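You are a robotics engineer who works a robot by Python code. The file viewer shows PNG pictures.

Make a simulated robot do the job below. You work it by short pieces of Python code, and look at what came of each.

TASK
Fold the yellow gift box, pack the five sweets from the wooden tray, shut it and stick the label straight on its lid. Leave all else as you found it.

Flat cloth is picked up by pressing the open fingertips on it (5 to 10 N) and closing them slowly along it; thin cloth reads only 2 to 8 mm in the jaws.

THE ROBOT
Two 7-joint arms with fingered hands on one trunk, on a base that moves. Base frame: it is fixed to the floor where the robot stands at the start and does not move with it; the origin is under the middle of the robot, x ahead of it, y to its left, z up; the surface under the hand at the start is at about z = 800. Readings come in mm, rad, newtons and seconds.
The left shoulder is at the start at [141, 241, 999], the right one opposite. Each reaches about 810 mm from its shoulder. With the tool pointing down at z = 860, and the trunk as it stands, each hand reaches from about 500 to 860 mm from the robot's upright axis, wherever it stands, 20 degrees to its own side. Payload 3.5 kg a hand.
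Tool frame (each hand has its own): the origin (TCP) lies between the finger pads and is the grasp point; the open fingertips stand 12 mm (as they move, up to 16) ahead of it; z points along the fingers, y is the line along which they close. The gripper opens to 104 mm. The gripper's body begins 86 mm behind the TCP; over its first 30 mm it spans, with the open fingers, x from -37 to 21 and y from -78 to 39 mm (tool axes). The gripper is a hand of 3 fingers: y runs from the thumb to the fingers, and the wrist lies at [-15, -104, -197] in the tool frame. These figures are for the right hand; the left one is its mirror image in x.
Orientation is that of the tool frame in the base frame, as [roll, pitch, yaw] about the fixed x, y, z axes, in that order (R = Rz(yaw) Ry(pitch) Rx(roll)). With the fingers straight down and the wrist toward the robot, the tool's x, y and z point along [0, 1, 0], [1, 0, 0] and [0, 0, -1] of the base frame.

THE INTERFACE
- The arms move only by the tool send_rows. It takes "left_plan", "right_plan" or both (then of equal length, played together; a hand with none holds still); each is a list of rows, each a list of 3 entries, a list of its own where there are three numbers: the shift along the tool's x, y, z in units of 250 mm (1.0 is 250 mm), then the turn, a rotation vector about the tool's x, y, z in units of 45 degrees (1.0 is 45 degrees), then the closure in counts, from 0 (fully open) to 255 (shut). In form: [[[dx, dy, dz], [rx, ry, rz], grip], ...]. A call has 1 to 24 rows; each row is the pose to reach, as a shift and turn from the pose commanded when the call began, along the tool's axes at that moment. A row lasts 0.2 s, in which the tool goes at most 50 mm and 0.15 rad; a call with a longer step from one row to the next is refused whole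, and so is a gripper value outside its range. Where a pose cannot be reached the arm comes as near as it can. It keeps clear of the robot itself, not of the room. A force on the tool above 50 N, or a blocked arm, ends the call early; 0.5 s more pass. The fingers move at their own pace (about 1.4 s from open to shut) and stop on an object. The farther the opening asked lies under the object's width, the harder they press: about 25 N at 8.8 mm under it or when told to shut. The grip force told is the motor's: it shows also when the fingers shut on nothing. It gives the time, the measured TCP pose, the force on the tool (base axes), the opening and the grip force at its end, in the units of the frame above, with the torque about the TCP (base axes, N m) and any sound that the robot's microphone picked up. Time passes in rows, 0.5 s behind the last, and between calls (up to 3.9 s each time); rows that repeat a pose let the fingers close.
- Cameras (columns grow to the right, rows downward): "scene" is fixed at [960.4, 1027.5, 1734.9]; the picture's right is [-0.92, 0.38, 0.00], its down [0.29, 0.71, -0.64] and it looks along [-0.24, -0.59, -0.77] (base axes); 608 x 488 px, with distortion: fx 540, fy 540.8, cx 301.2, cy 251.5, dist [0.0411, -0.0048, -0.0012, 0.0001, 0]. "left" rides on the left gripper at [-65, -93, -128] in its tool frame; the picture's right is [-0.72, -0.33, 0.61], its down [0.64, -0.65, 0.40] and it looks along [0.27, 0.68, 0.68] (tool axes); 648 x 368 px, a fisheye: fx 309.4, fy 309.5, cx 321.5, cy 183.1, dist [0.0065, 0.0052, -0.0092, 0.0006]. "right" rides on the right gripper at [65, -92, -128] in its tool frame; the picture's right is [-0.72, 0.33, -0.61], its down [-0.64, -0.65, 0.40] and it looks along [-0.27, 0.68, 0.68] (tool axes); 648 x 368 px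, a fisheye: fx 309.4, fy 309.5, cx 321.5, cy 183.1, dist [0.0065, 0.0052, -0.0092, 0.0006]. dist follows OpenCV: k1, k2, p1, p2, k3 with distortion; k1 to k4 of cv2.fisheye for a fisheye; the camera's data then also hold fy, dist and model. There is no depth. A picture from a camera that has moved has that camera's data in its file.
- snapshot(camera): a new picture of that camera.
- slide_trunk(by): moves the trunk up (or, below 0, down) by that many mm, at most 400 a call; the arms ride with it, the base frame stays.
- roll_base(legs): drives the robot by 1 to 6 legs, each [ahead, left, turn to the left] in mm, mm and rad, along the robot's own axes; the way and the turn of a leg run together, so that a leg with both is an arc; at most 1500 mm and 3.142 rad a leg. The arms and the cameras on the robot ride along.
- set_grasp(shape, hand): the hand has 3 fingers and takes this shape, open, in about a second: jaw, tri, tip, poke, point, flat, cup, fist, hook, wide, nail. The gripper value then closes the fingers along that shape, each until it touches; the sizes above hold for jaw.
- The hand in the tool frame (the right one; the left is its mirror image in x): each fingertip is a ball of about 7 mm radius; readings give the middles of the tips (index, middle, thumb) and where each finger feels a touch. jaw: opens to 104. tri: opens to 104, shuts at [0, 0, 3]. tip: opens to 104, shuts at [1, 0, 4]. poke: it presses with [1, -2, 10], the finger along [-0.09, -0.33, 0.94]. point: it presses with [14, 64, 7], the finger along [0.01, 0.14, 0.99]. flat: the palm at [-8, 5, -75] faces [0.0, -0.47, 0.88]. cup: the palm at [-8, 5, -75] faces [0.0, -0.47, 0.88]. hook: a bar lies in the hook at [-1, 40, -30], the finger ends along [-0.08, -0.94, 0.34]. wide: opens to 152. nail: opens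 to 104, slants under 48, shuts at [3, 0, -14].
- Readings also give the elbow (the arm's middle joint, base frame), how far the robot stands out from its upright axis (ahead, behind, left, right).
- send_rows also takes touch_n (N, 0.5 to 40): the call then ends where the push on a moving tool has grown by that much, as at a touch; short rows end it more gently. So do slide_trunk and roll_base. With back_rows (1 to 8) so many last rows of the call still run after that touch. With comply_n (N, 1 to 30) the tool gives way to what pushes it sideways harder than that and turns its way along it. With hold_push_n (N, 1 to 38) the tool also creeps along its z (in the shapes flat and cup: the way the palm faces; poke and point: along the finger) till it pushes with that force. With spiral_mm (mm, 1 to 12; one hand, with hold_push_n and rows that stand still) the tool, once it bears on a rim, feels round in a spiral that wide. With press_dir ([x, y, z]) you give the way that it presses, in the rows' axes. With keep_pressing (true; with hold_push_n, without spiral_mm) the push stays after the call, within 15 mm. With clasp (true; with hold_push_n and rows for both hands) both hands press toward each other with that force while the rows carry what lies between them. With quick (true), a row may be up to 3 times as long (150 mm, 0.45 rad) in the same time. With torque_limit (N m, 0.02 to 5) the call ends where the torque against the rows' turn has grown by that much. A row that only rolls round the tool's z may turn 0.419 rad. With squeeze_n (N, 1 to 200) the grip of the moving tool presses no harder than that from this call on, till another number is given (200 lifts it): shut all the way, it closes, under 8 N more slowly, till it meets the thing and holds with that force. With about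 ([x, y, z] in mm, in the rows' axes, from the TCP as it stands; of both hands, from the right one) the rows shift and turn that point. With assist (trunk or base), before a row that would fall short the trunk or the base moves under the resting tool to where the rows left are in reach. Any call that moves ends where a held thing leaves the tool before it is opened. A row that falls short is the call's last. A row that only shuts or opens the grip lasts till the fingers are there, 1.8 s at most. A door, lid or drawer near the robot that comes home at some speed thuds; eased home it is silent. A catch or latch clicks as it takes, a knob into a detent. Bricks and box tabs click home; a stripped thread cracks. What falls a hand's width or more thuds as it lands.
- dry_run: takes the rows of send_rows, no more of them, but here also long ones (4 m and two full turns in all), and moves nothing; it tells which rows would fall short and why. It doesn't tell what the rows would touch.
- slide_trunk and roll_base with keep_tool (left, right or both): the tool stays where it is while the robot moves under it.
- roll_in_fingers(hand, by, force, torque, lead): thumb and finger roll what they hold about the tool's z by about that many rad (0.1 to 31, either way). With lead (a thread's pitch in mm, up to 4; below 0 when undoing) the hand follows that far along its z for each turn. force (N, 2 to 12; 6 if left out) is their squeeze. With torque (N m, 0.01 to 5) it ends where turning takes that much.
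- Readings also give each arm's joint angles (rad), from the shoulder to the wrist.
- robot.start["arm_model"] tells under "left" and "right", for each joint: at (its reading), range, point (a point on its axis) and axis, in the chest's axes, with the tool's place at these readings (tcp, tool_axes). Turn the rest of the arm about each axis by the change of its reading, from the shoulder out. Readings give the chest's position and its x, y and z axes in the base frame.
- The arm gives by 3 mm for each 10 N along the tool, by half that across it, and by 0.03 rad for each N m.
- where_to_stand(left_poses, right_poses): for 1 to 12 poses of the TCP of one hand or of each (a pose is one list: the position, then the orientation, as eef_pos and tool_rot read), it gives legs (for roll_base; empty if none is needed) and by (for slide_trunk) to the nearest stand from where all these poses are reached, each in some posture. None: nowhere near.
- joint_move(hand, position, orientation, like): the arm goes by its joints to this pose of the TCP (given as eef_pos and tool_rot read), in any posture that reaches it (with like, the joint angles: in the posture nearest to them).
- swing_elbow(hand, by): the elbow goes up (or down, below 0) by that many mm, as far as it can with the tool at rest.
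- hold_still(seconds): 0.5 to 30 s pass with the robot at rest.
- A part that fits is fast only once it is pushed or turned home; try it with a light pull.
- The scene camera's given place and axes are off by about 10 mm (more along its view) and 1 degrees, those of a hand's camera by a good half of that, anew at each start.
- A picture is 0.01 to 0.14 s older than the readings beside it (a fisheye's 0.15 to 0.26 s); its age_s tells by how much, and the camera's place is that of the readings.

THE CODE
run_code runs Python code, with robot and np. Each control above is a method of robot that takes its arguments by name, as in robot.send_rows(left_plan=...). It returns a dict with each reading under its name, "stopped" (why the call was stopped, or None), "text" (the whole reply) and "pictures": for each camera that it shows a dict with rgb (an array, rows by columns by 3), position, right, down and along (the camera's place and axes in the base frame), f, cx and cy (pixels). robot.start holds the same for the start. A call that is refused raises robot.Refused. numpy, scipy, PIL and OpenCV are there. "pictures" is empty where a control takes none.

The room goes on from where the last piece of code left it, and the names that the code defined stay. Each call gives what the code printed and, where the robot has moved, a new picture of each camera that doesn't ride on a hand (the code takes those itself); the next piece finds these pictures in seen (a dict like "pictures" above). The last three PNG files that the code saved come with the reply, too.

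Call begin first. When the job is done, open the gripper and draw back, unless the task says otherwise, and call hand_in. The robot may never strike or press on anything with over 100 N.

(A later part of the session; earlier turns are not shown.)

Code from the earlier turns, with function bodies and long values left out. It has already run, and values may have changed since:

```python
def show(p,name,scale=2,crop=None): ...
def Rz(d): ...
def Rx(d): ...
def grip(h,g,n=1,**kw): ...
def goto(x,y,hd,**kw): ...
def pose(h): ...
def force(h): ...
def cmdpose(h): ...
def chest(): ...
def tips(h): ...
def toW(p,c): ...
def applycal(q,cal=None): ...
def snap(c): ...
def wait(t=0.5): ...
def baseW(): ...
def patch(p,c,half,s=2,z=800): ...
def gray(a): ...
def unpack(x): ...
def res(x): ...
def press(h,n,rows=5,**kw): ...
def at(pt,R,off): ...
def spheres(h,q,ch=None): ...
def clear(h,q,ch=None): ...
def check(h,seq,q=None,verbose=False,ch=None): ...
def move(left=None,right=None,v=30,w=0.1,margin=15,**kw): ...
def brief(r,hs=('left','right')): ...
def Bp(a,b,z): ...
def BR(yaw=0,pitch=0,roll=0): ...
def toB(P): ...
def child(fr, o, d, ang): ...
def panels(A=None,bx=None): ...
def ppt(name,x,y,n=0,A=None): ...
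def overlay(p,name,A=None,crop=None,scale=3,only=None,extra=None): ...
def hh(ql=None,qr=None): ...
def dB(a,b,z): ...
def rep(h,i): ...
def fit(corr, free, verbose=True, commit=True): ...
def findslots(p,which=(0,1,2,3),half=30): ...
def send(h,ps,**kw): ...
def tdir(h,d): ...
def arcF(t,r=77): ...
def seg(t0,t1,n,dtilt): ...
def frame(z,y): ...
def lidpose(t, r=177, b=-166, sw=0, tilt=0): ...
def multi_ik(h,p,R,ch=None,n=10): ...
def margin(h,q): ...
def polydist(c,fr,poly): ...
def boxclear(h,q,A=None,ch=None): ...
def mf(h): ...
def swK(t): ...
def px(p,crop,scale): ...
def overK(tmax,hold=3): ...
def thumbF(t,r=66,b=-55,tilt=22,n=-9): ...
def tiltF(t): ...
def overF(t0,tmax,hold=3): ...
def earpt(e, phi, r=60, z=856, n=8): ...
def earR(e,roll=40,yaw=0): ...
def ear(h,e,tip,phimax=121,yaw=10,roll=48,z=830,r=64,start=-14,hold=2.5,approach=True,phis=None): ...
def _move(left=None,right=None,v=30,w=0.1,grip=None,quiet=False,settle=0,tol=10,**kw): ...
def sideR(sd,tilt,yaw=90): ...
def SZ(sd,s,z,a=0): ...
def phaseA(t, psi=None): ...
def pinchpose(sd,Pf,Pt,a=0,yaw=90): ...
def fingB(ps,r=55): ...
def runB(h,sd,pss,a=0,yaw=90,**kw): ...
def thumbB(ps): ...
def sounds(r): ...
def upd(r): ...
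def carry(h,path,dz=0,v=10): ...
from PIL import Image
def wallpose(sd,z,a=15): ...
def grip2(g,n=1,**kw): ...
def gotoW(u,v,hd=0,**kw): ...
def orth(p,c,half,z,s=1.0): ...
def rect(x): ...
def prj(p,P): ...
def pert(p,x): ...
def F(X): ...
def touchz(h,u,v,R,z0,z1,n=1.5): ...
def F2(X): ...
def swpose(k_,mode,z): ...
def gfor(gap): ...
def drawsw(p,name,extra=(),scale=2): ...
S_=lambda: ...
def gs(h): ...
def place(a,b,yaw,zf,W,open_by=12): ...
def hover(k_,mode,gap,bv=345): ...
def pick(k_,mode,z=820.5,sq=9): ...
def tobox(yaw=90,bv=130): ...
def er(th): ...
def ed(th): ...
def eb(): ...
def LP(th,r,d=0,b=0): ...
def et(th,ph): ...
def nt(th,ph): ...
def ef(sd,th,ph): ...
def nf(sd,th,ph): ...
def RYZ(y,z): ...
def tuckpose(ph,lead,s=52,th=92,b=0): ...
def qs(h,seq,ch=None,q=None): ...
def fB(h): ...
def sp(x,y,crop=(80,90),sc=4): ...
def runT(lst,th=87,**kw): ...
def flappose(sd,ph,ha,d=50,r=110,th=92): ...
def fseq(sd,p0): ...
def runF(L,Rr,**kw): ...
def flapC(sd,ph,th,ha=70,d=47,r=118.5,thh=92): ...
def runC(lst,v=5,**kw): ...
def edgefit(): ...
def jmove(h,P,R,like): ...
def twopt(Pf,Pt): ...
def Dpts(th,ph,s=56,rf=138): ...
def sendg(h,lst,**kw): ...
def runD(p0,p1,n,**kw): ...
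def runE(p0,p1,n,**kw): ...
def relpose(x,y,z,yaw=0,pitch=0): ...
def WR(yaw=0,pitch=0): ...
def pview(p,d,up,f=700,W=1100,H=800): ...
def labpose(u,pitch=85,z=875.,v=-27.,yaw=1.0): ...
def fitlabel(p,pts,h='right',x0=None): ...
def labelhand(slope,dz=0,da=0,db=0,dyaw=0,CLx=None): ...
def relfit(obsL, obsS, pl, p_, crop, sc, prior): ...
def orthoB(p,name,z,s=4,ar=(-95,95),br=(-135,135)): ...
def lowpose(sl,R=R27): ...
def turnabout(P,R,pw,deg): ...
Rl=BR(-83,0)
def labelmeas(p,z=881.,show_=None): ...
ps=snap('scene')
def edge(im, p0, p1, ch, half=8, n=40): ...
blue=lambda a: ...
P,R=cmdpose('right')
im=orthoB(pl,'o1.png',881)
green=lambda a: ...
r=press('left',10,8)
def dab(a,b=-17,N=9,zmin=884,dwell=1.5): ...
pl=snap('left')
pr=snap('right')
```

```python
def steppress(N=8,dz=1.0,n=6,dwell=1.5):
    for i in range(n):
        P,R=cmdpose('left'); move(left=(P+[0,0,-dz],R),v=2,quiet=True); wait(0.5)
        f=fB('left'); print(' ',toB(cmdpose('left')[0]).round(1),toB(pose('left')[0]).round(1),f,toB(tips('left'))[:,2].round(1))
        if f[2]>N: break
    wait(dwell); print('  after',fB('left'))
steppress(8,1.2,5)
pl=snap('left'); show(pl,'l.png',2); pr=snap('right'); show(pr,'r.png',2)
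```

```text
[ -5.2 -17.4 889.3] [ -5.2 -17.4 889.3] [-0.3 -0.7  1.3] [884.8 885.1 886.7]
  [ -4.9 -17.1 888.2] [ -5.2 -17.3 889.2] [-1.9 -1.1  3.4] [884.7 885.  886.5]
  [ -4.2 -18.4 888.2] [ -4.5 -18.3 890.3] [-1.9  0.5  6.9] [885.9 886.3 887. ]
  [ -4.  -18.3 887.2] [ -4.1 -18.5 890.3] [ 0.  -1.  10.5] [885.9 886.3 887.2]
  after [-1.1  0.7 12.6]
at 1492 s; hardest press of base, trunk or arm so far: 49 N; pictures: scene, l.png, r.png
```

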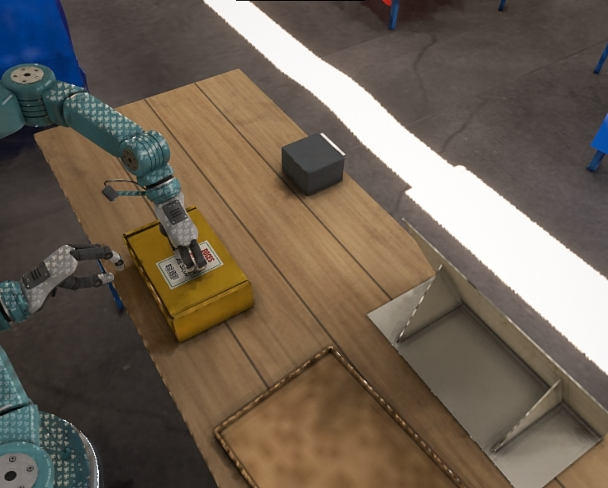

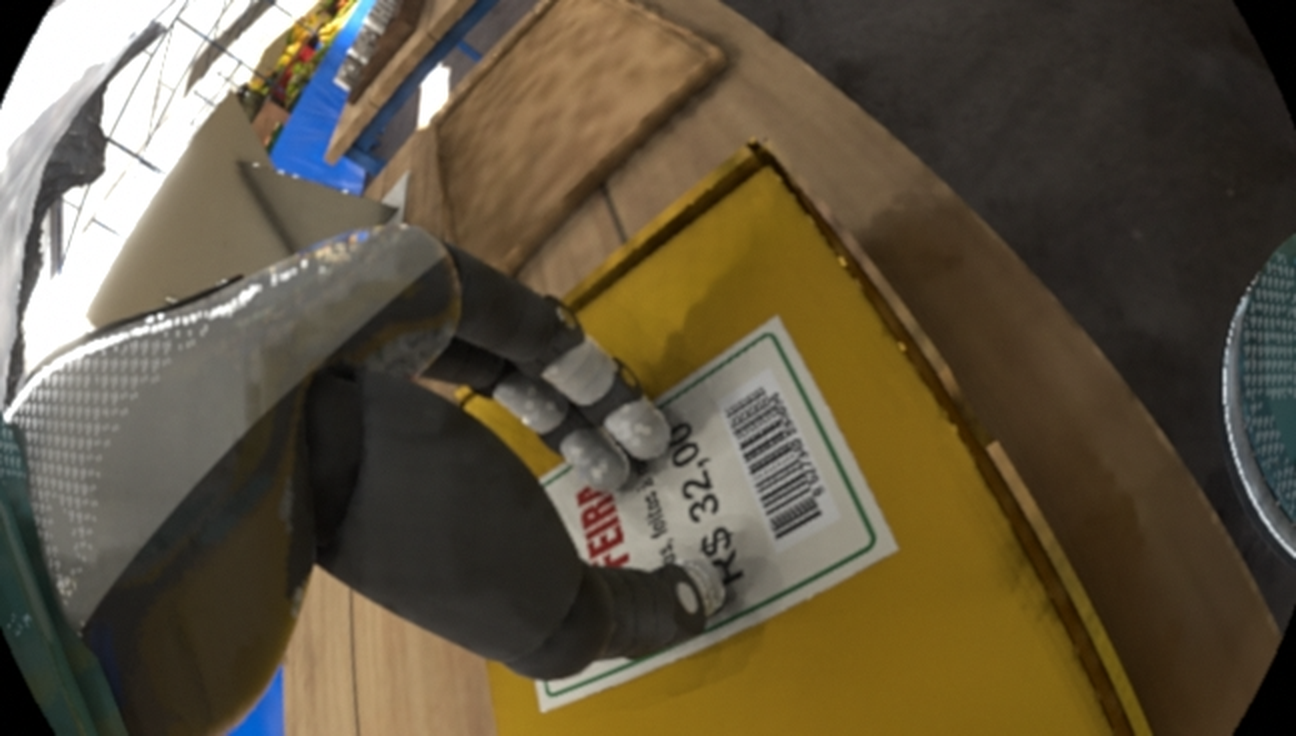

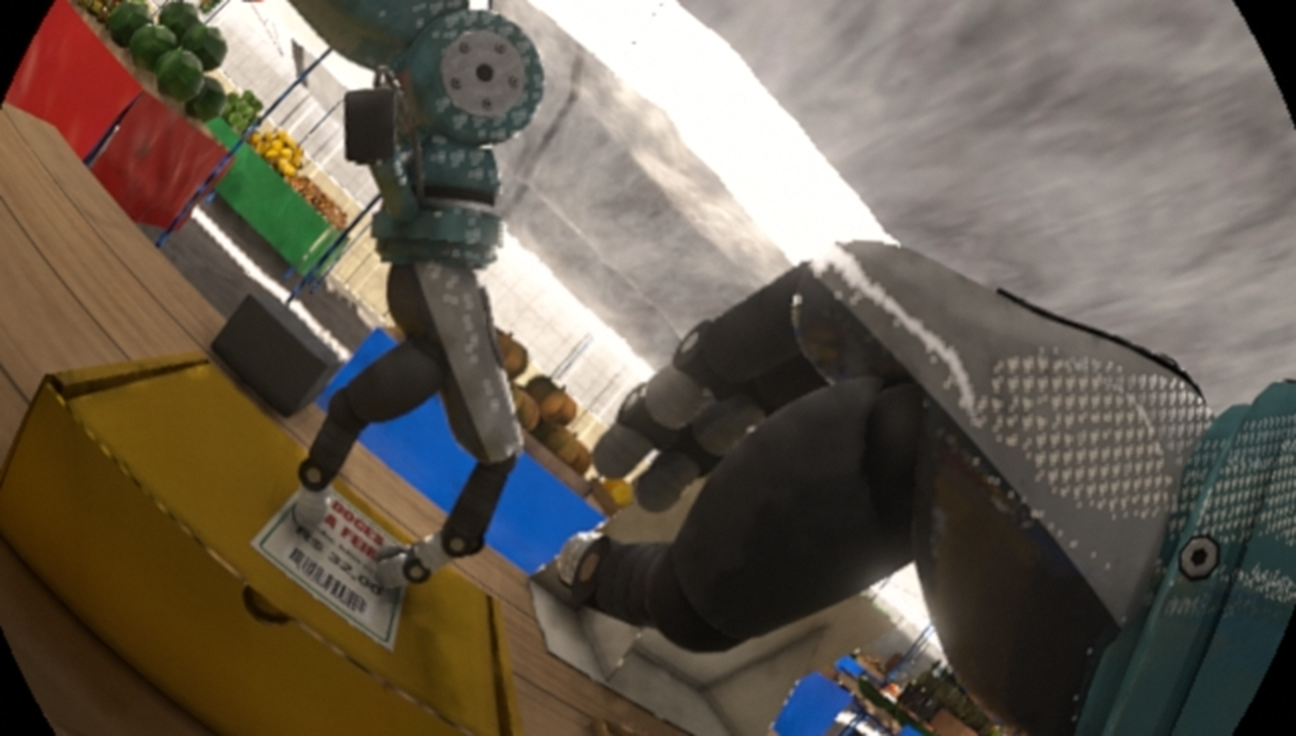

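```python
def dab2(a,b=-17,z0=893,N=8,n=9):
    P,R=cmdpose('left'); Pb=toB(P)
    move(left=[(Bp(Pb[0],Pb[1],902),Rl),(Bp(a,b,902),Rl),(Bp(a,b,z0+3),Rl)],v=10,quiet=True)
    move(left=(Bp(a,b,z0),Rl),v=2,quiet=True)
    print('at',a,b); steppress(N,1.3,n,1.2)
dab2(-25,z0=890.5); dab2(-43,z0=890)
pl=snap('left'); show(pl,'l.png',2); pr=snap('right'); show(pr,'r.png',2)
```

```text
at -25 -17
  [-26.9 -17.5 888.3] [-26.9 -17.4 889.2] [-0.1  0.5  3.1] [884.8 885.4 886.3]
  [-26.6 -17.1 888.2] [-26.7 -17.  889.2] [-1.   0.4  3.4] [884.8 885.6 886.2]
  [-26.4 -17.2 887.1] [-26.7 -17.1 889. ] [-1.7  0.2  6.3] [884.7 885.4 886. ]
  [-25.8 -18.6 887.3] [-25.7 -18.8 889.4] [ 0.2 -1.6  7.1] [886.5 886.9 886.8]
  [-25.6 -17.9 887. ] [-25.8 -18.4 889.8] [-0.9 -3.7  9.3] [886.1 887.3 887.1]
  after [-0.5 -2.8  8.4]
   >> stopped in row 4 (left hand): the held thing left the tool; the commanded pose is now the measured one
t=1501.7 stopped=stopped in row 4 (left hand): the held thing left the tool; the commanded pose is now the 
 l p=[973.3 140.  895.9] z=[0.0, -0.0, -1.0] y=[-0.11, 0.99, -0.0] F=[-0.3  0.5  0.8] gap=33.6 gf=0.1 elb=[1071. -224. 1102.]
Traceback (most recent call last):
  File "code190", line 6, in <module>
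    dab2(-25,z0=890.5); dab2(-43,z0=890)
                        ~~~~^^^^^^^^^^^^
  File "code190", line 3, in dab2
    move(left=[(Bp(Pb[0],Pb[1],902),Rl),(Bp(a,b,902),Rl),(Bp(a,b,z0+3),Rl)],v=10,quiet=True)
    ~~~~^^^^^^^^^^^^^^^^^^^^^^^^^^^^^^^^^^^^^^^^^^^^^^^^^^^^^^^^^^^^^^^^^^^^^^^^^^^^^^^^^^^^
  File "code23", line 32, in move
    return _move(left=left,right=right,v=v,w=w,**kw)
  File "code64", line 15, in _move
    if 'as much as was asked' not in r['stopped']: brief(r,tuple(seq)); raise RuntimeError(r['stopped'])
                                                                        ^^^^^^^^^^^^^^^^^^^^^^^^^^^^^^^^
RuntimeError: stopped in row 4 (left hand): the held thing left the tool; the commanded pose is now the measured one
at 1502 s; hardest press of base, trunk or arm so far: 49 N; pictures: scene
```

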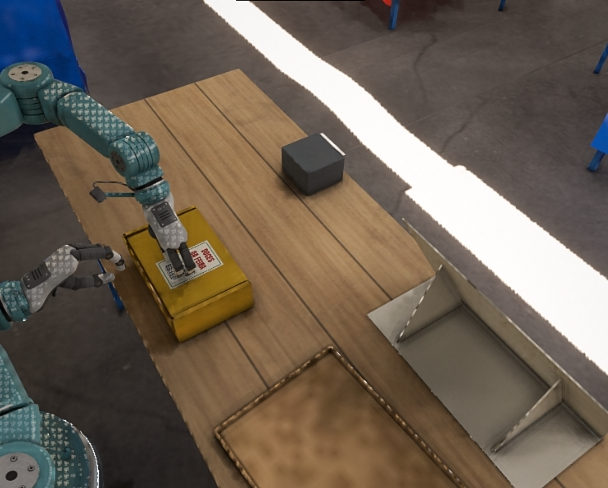

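```python
def safe(fn,*a,**k):
    for i in range(3):
        try: return fn(*a,**k)
        except RuntimeError as e:
            if 'held thing left' not in str(e): raise
safe(dab2,-42,z0=889)
pl=snap('left'); show(pl,'l.png',2); pr=snap('right'); show(pr,'r.png',2)
```

```text
at -42 -17
  [-41.8 -16.8 888.2] [-41.8 -16.7 889.6] [0.1 1.  4.5] [886.1 885.6 886. ]
  [-41.6 -17.1 887.9] [-41.9 -16.9 890.1] [-1.5  1.1  7.3] [886.7 886.9 886.4]
  [-41.6 -16.9 886.4] [-41.7 -16.8 889.5] [-0.6  0.8 10.2] [886.1 885.6 886.1]
  after [-1.6  1.2  9.9]
at 1508 s; hardest press of base, trunk or arm so far: 49 N; pictures: scene, l.png, r.png
```

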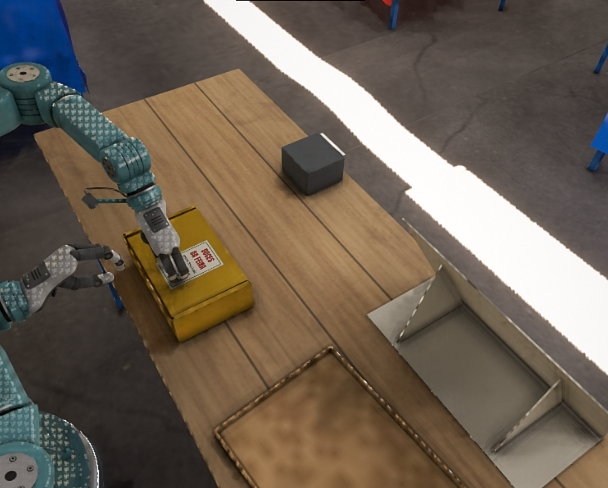

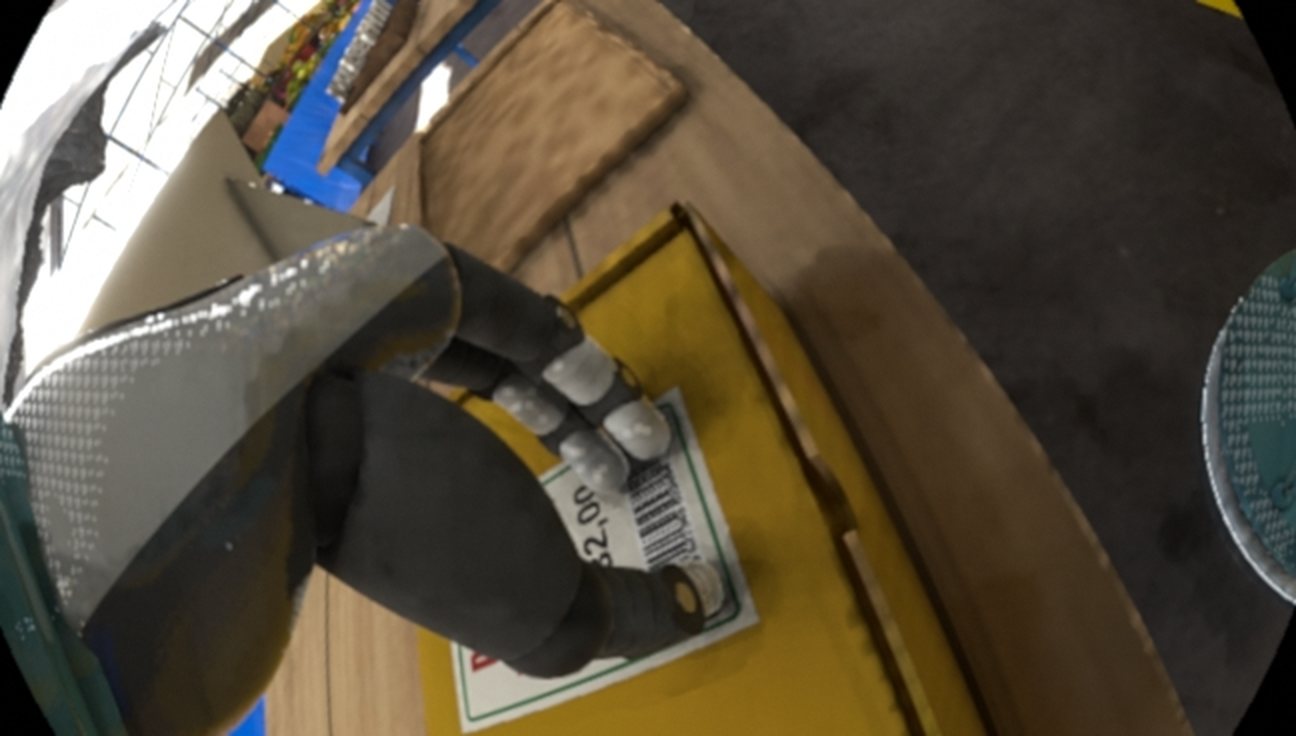

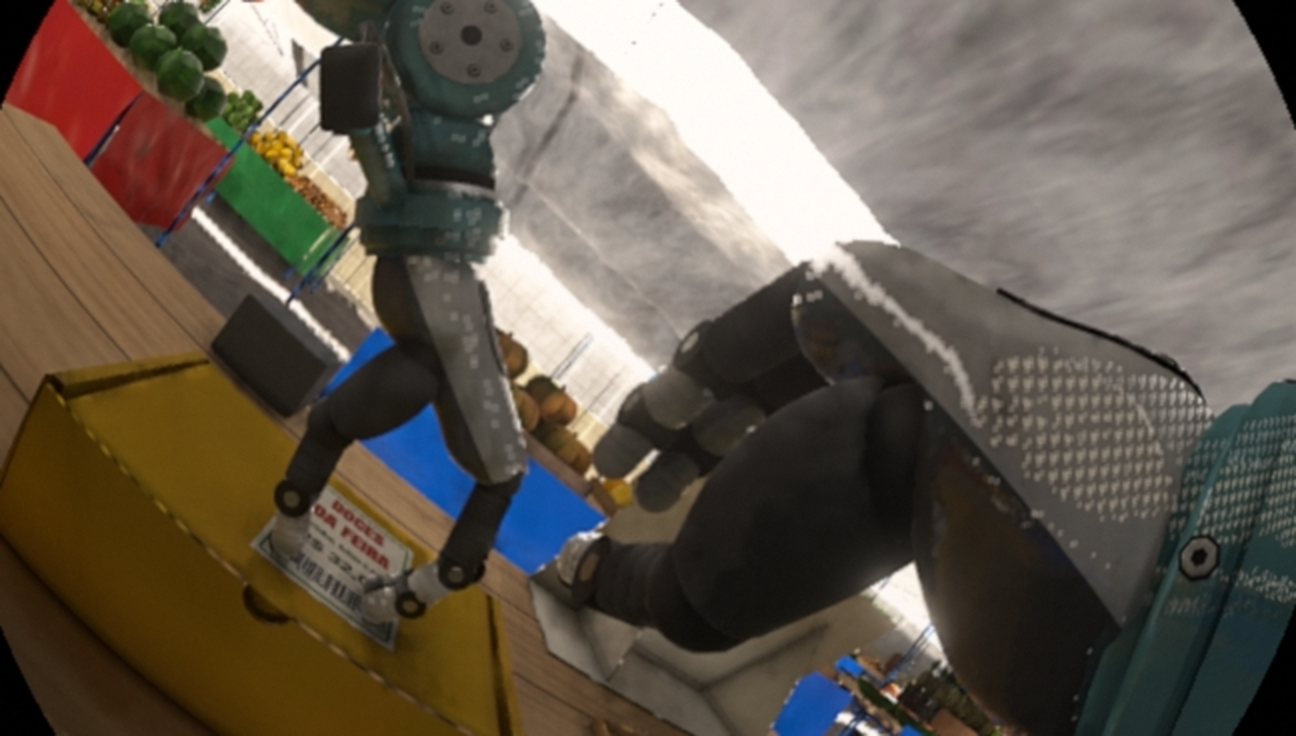

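```python
safe(dab2,22,z0=891)
safe(dab2,0,z0=890,N=4.5)
pr0=snap('right'); ps0=snap('scene')
P,R=cmdpose('left')
r=safe(move,left=(P,Rz(7)@R),w=0.02,quiet=True); wait(0.5)
print(fB('left'),S_()['left_ft_torque'],toB(tips('left')).round(1))
pr1=snap('right'); ps1=snap('scene')
c=(100,220,240,340)
a=Image.fromarray(pr0['rgb']).crop(c).resize((700,600),Image.LANCZOS); b=Image.fromarray(pr1['rgb']).crop(c).resize((700,600),Image.LANCZOS)
o=Image.new('RGB',(1400,600)); o.paste(a,(0,0)); o.paste(b,(700,0)); o.save('r.png')
pl=snap('left'); im=orthoB(pl,'o1.png',879)
```

```text
at 22 -17
  [ 21.6 -19.7 890. ] [ 21.4 -19.8 892. ] [-1.5 -1.   6.7] [888.4 887.7 889.9]
  [ 22.4 -20.  889.4] [ 21.9 -19.8 891.9] [-3.3  1.2  8.4] [888.3 887.6 889.8]
  after [-0.8  1.3  8.3]
at 0 -17
  [ -0.9 -17.1 889.7] [ -1.  -17.  890.7] [-0.5  0.9  3.2] [887.1 886.5 888.1]
  [ -1.  -17.9 888.6] [ -1.  -17.9 890.3] [-0.1  0.3  5.8] [886.8 886.9 887.7]
  after [0.6 1.3 6.5]
[-0.9 -1.8  6.2] [0.12, 0.12, -0.05] [[ -2.  -42.  888.2]
 [ 15.1 -40.  888. ]
 [ -7.7   6.7 888.9]]
at 1523 s; hardest press of base, trunk or arm so far: 49 N; pictures: scene, r.png, o1.png
```

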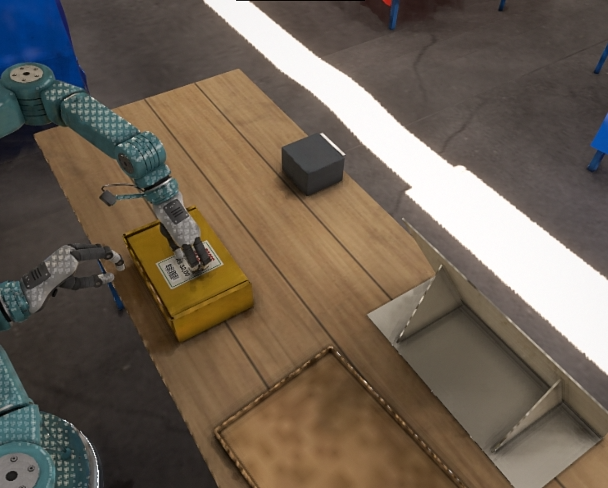

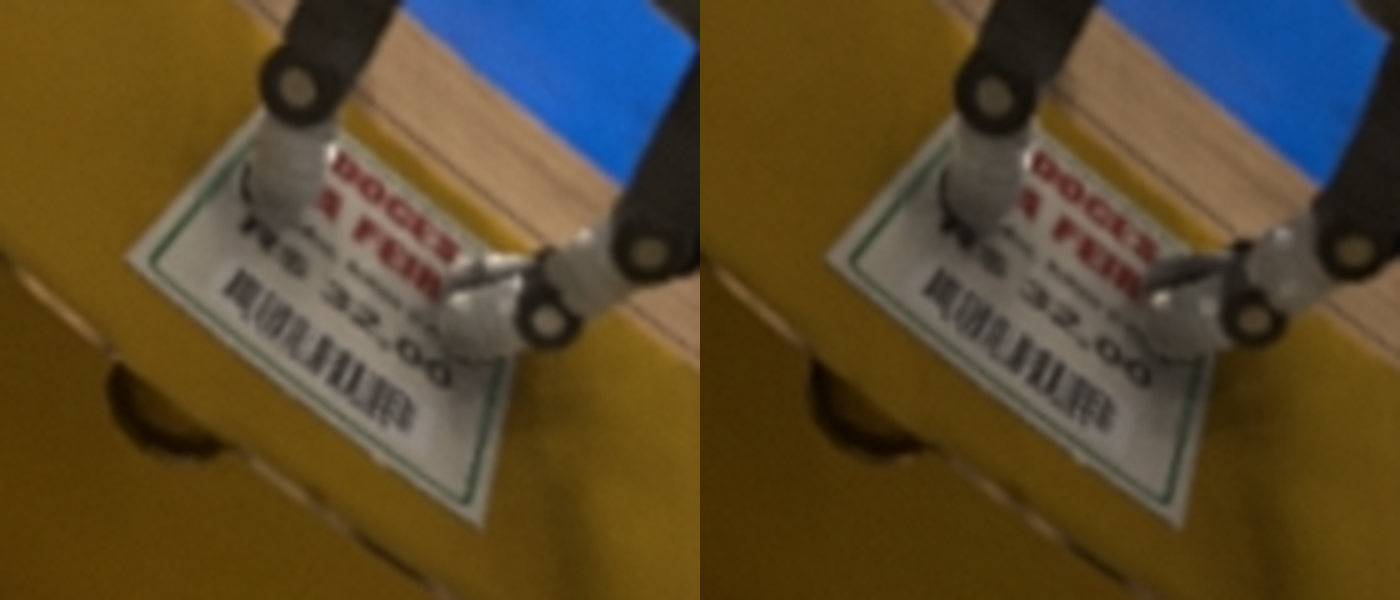

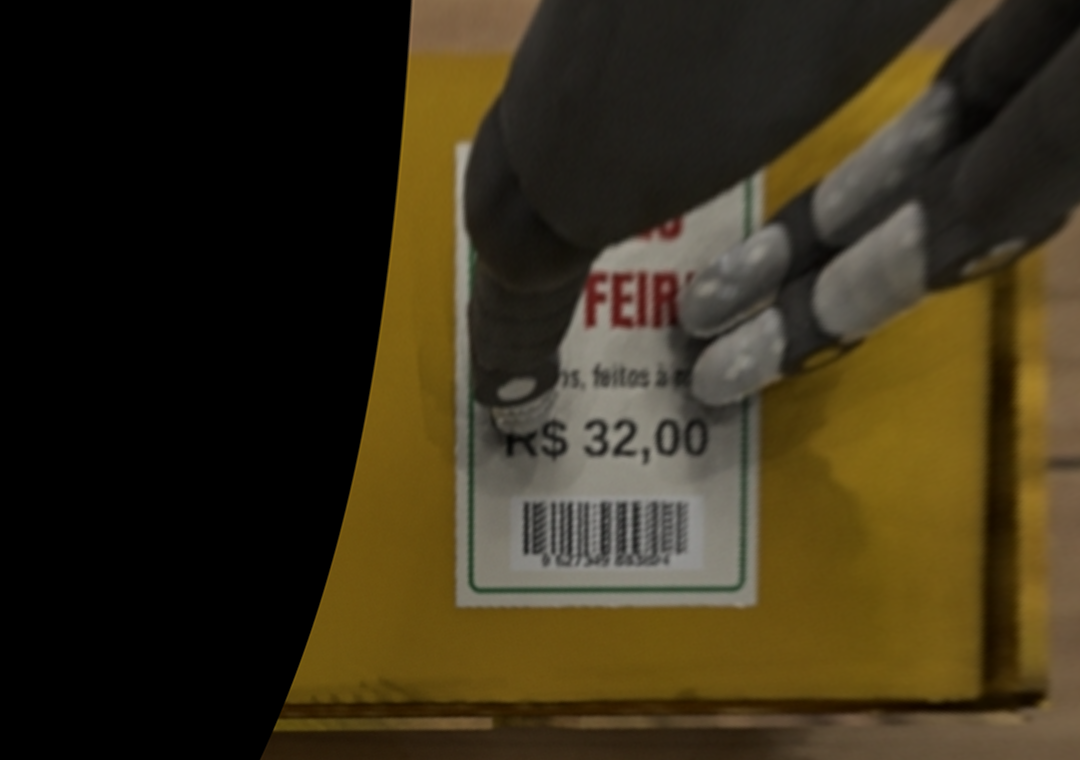

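```python
P,R=cmdpose('left')
for i in range(3):
    R=Rz(4)@R
    r=safe(move,left=(P,R),w=0.02,quiet=True); wait(0.5)
    print(fB('left'),S_()['left_ft_torque'],toB(tips('left')).round(1).tolist())
pr1=snap('right')
b=Image.fromarray(pr1['rgb']).crop(c).resize((700,600),Image.LANCZOS); o.paste(b,(700,0)); o.save('r.png')
pl=snap('left'); im=orthoB(pl,'o1.png',879)
```

```text
[-0.6 -2.1  6. ] [0.08, 0.13, -0.04] [[0.6, -43.4, 889.3], [16.9, -38.7, 888.6], [-8.6, 4.7, 889.8]]
[-0.3 -1.   6.8] [0.15, 0.13, -0.07] [[1.6, -41.5, 887.5], [16.5, -34.5, 887.0], [-11.3, 4.7, 887.8]]
[-1.5 -2.7  6.5] [0.08, 0.19, -0.05] [[3.0, -42.4, 887.2], [17.5, -34.5, 886.6], [-13.7, 3.5, 888.4]]
at 1527 s; hardest press of base, trunk or arm so far: 49 N; pictures: scene, r.png, o1.png
```

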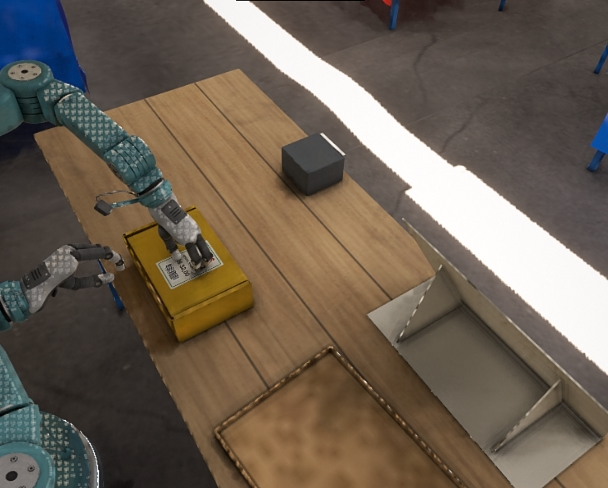

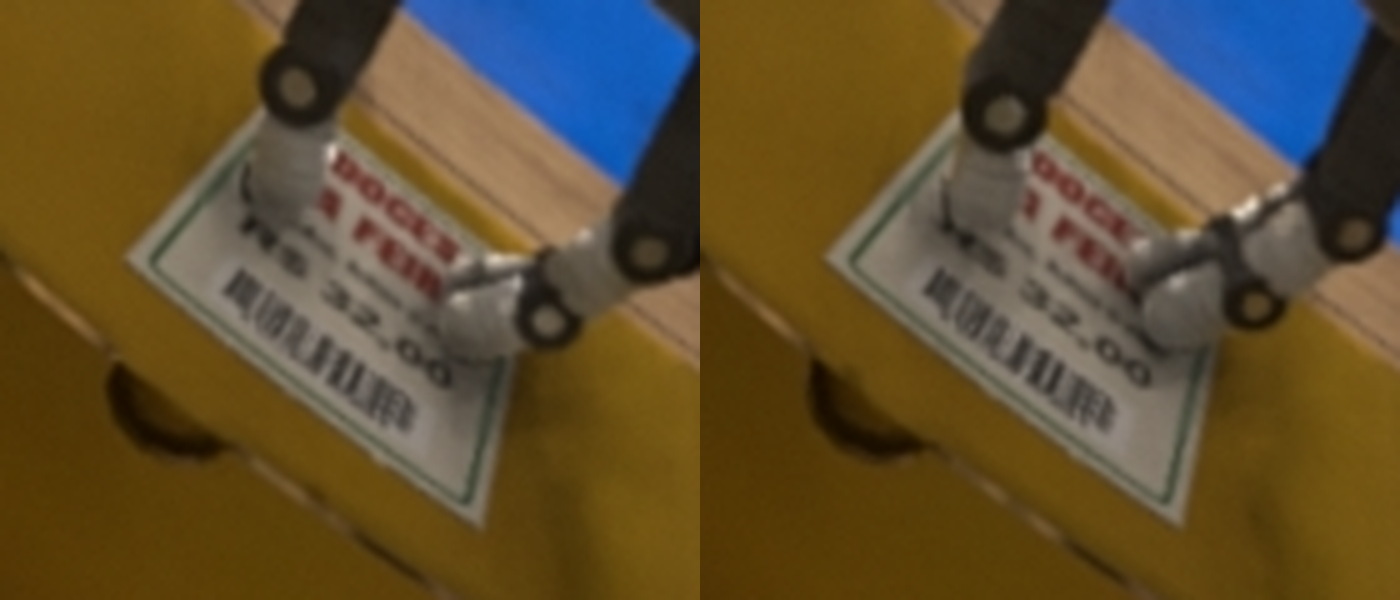

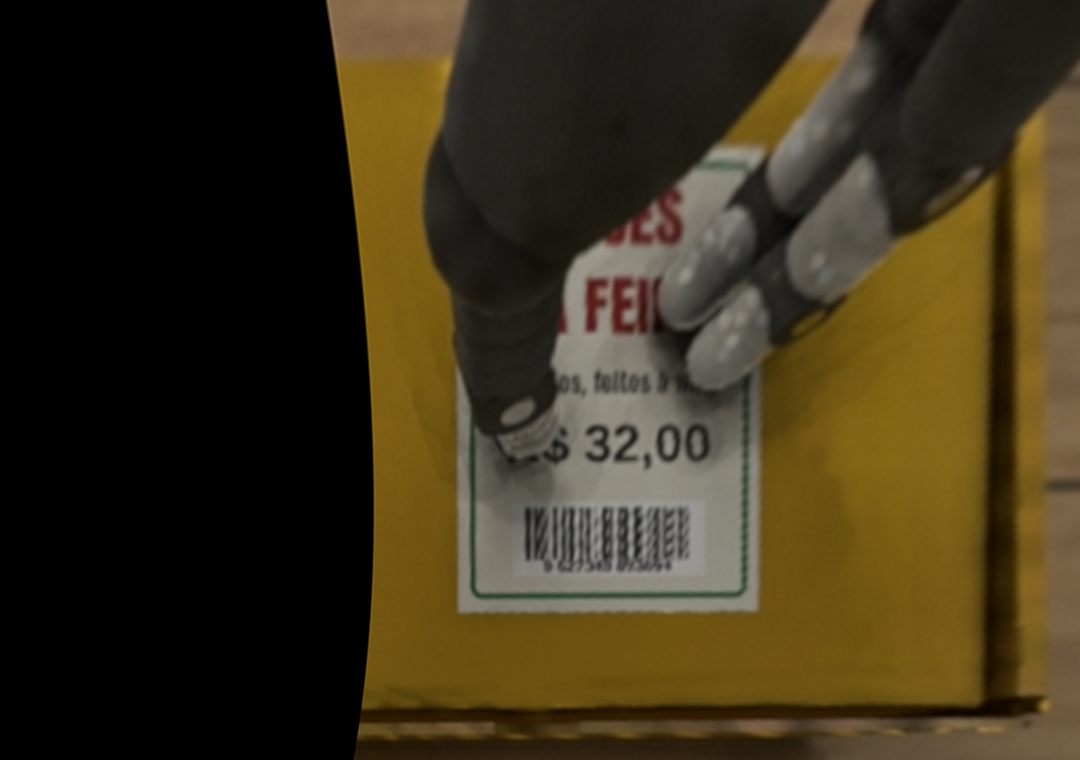

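```python
def lift():
    P,R=cmdpose('left'); Pb=toB(P); move(left=(Bp(Pb[0],Pb[1],905),R),v=8,quiet=True)
safe(lift); move(left=(Bp(0,-18,905),Rl),quiet=True)
grip('left',gfor(47),2); print(gs('left'))
for a_,z_ in ((50,892.5),(-45,889)):
    safe(dab2,a_,b=-17.5,z0=z_,N=7)
safe(lift); grip('left',gfor(6),2); print(gs('left'))
for a_,z_ in ((40,892),(2,890.5),(-38,889)):
    safe(dab2,a_,b=-17.5,z0=z_,N=7)
safe(lift)
move(left=(Bp(10,-10,990),Rl),v=20,quiet=True)
grip('left',0,2)
pl=snap('left'); show(pl,'l.png',2); pr=snap('right'); show(pr,'r.png',2); im=orthoB(pl,'o1.png',880)
```

```text
(47.7, 0.0, array([-0. , -0.2, -0.5]))
at 50 -17.5
  [ 49.1 -17.4 891.7] [ 48.9 -17.5 892.5] [-1.2 -0.3  2.5] [888.2 888.4 889.6]
  [ 48.9 -17.2 890.5] [ 48.7 -17.4 892.1] [-1.2 -1.3  5.5] [888.  888.3 889. ]
  [ 49.1 -17.3 890.1] [ 48.9 -17.5 892.1] [-1.3 -0.9  6.5] [888.  888.3 889. ]
  [ 50.6 -17.5 890.7] [ 50.6 -17.4 893.4] [-0.2  0.2  8.9] [889.2 889.  890.4]
  after [-1.   0.6  9.3]
at -45 -17.5
  [-46.9 -16.  888.2] [-47.  -16.1 889.3] [-0.8 -0.6  3.8] [885.1 884.9 886.3]
  [-46.7 -16.4 888.1] [-46.7 -16.4 889.5] [ 0.5 -0.3  4.6] [885.3 885.3 886.4]
  [-47.  -16.5 887.4] [-47.1 -16.5 889.6] [-0.3 -0.   7.3] [885.5 885.5 886.5]
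  after [0.5 0.8 8.5]
(6.7, 0.0, array([0. , 0.1, 0.6]))
at 40 -17.5
  [ 39.6 -16.5 891.9] [ 39.8 -16.5 892.6] [0.9 0.  2.5] [889.3 888.7 890. ]
  [ 39.8 -16.5 892. ] [ 39.7 -16.4 892.8] [-0.8  0.3  2.6] [889.5 888.8 890.2]
  [ 39.6 -16.7 890.9] [ 39.6 -16.7 892.6] [0.  0.1 5.7] [888.3 888.6 889.9]
  [ 40.8 -17.2 888.6] [ 40.7 -17.2 890.9] [-0.7 -0.3  7.6] [886.6 886.9 888.1]
  after [0.8 0.6 7.1]
at 2 -17.5
  [  2.2 -17.1 889.6] [  2.2 -17.  891. ] [0.1 0.5 4.5] [887.1 887.  887.4]
  [  2.7 -17.8 889.8] [  2.4 -17.9 891.4] [-1.4 -0.7  5.3] [887.5 887.8 888.4]
  [  2.9 -18.2 889.2] [  2.8 -18.1 891.4] [-0.4  0.6  7.2] [887.4 887.7 888.2]
  after [-0.4 -0.7  8.4]
at -38 -17.5
  [-38.2 -18.  887.6] [-38.4 -18.  889. ] [-1.2  0.3  4.7] [884.9 884.7 886.2]
  [-37.6 -18.9 888.7] [-37.7 -18.9 890.4] [-0.6 -0.2  5.8] [886.3 885.7 887.6]
  [-37.8 -19.  888.5] [-37.9 -19.1 890.5] [-0.7 -0.8  6.7] [886.4 886.2 887.7]
  [-37.9 -18.4 887.9] [-37.9 -18.4 890.7] [0.2 0.2 9.3] [886.6 887.1 887.6]
  after [-1.2 -0.7  8.2]
at 1582 s; hardest press of base, trunk or arm so far: 49 N; pictures: scene, l.png, r.png, o1.png
```

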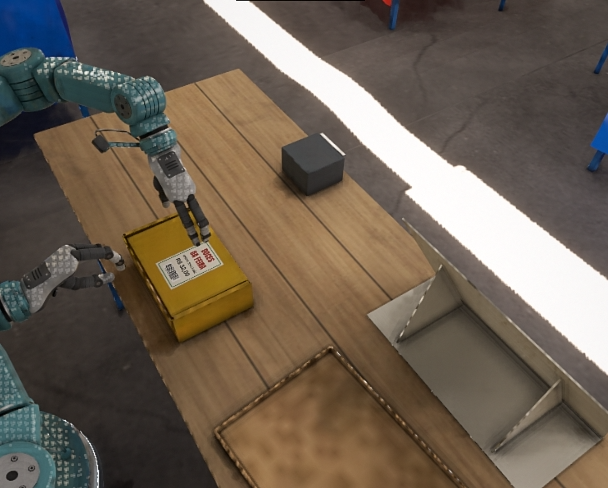

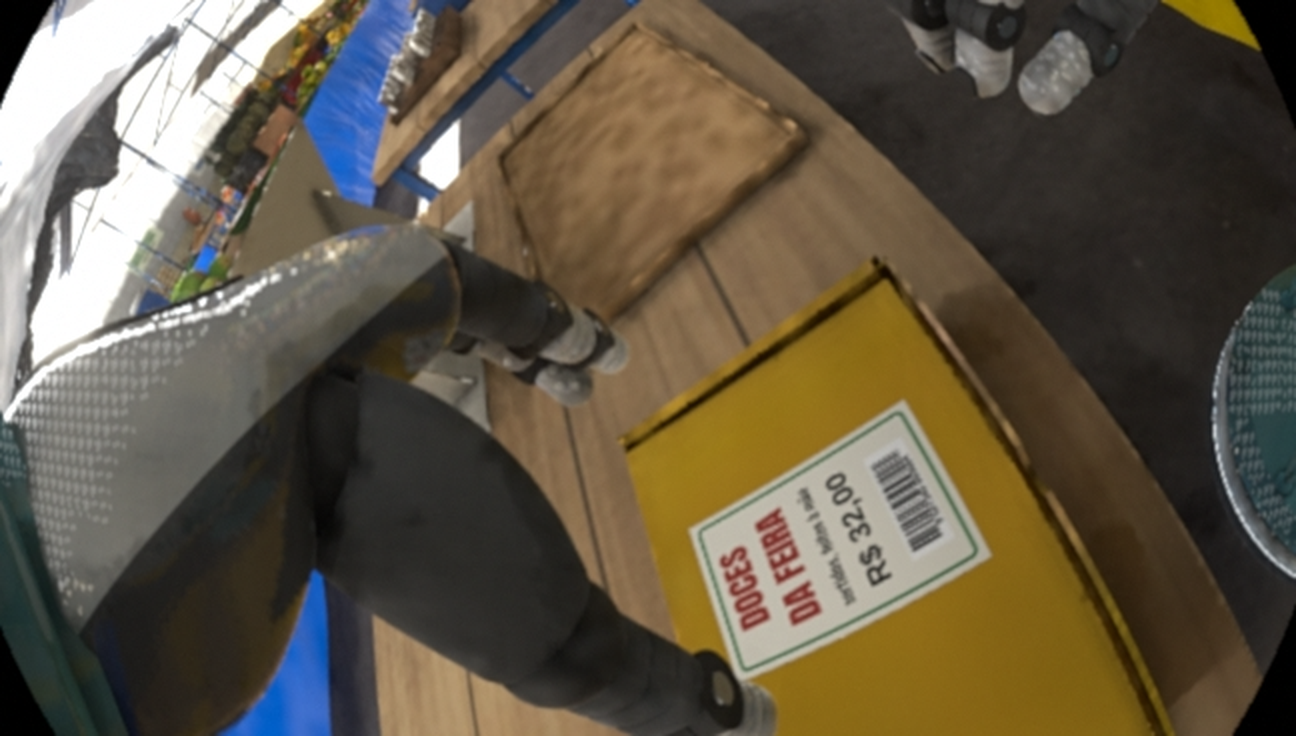

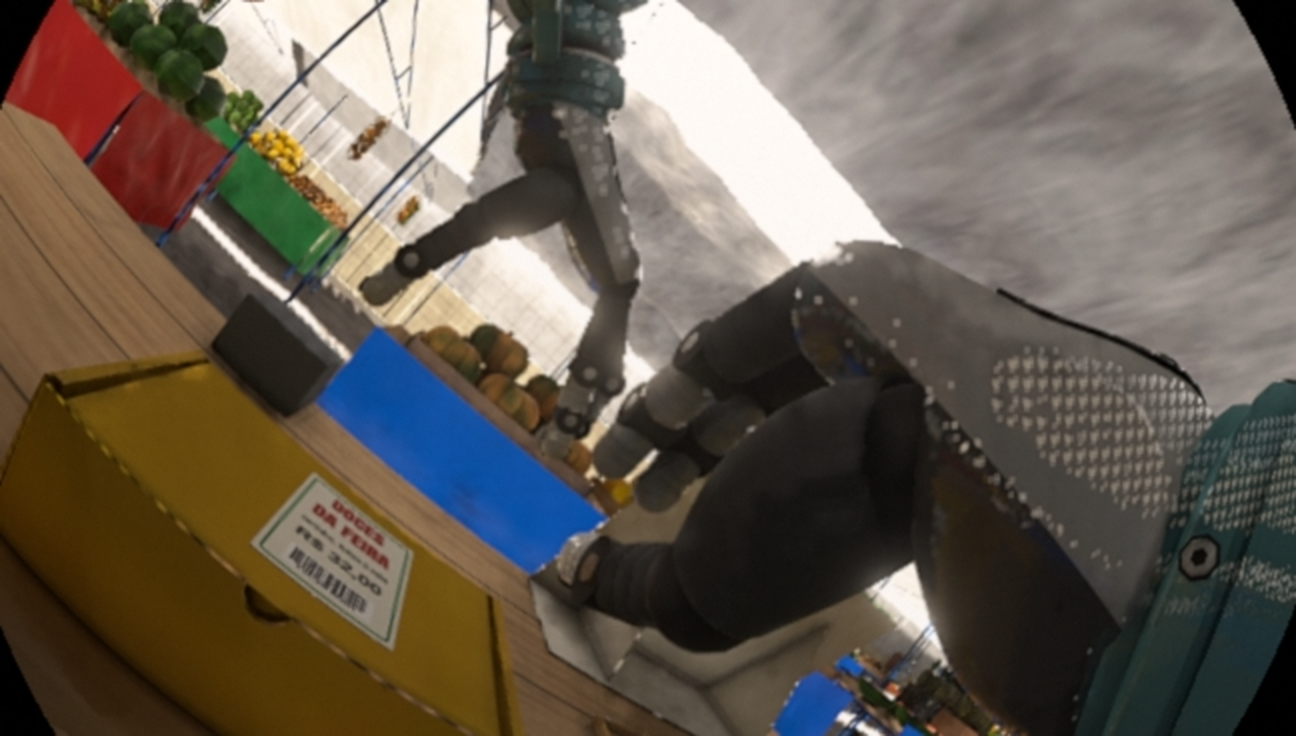

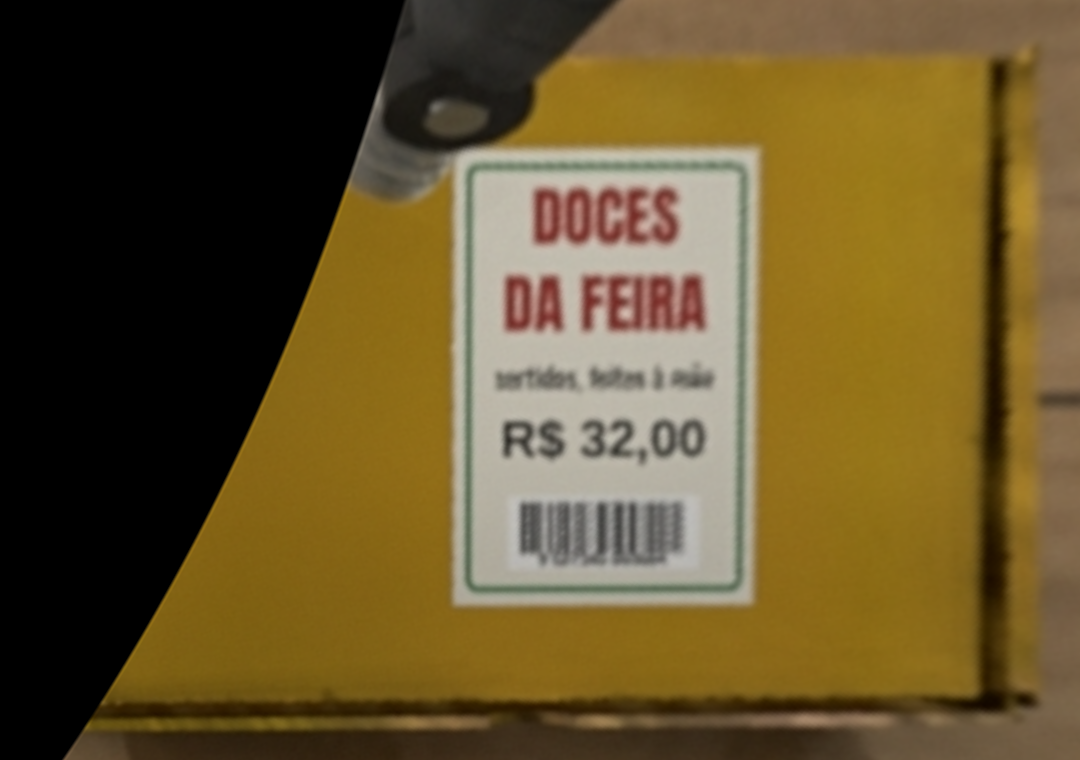

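```python
P,R=cmdpose('right'); move(right=(P+dB(-30,-60,90),R),v=25,quiet=True); grip('right',0,2)
move(left=[(Bp(10,20,1060),Rl),(Bp(-20,170,1080),Rl)],v=25,quiet=True)
wait(5)
ps=snap('scene'); s0=robot.start['pictures']['scene']['rgb']
o=Image.new('RGB',(1824,732)); o.paste(Image.fromarray(s0).resize((912,732),Image.LANCZOS),(0,0)); o.paste(Image.fromarray(ps['rgb']).resize((912,732),Image.LANCZOS),(912,0)); o.save('cmp.png')
show(ps,'s.png',6,crop=(110,195,270,350))
pl=snap('left'); show(pl,'l.png',2)
print(gs('left'),gs('right'),toB(pose('left')[0]).round(),toB(pose('right')[0]).round())
```

```text
Traceback (most recent call last):
  File "code195", line 1, in <module>
    P,R=cmdpose('right'); move(right=(P+dB(-30,-60,90),R),v=25,quiet=True); grip('right',0,2)
                          ~~~~^^^^^^^^^^^^^^^^^^^^^^^^^^^^^^^^^^^^^^^^^^^^
  File "code23", line 31, in move
    if wv[0]<min(margin,now-2) or err>8: raise RuntimeError('guard: %s clearance %.0f %s, ik err %.1f q=%s'%(h,*wv,err,np.round(q,2).tolist()))
                                         ^^^^^^^^^^^^^^^^^^^^^^^^^^^^^^^^^^^^^^^^^^^^^^^^^^^^^^^^^^^^^^^^^^^^^^^^^^^^^^^^^^^^^^^^^^^^^^^^^^^^^^
RuntimeError: guard: right clearance 292 palm/table, ik err 9.8 q=[1.76, 0.41, -1.51, 2.5, 0.06, -1.67, 1.51]
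at 1582 s; hardest press of base, trunk or arm so far: 49 N; pictures: none, as the robot has not moved
```

```python
P,R=cmdpose('right'); print(toB(P).round())
for d in [(0,-70,70),(10,-80,60),(15,-60,50),(20,-40,60)]:
    try:
        move(right=(P+dB(*d),R),v=25,quiet=True); print(d); break
    except RuntimeError as e: print(e)
grip('right',0,2)
move(left=[(Bp(10,20,1060),Rl),(Bp(-20,170,1080),Rl)],v=25,quiet=True)
wait(5)
ps=snap('scene'); s0=robot.start['pictures']['scene']['rgb']
o=Image.new('RGB',(1824,732)); o.paste(Image.fromarray(s0).resize((912,732),Image.LANCZOS),(0,0)); o.paste(Image.fromarray(ps['rgb']).resize((912,732),Image.LANCZOS),(912,0)); o.save('cmp.png')
show(ps,'s.png',6,crop=(110,195,270,350))
pl=snap('left'); show(pl,'l.png',2)
print(gs('left'),gs('right'),toB(pose('left')[0]).round(),toB(pose('right')[0]).round())
```

```text
[-141.  -58.  996.]
(0, -70, 70)
(97.5, 0.0, array([0.7, 0.7, 0.4])) (101.3, 0.1, array([-0.5,  0.6,  0.2])) [ -21.  171. 1080.] [-140. -127. 1067.]
at 1597 s; hardest press of base, trunk or arm so far: 49 N; pictures: scene, cmp.png, s.png, l.png
```

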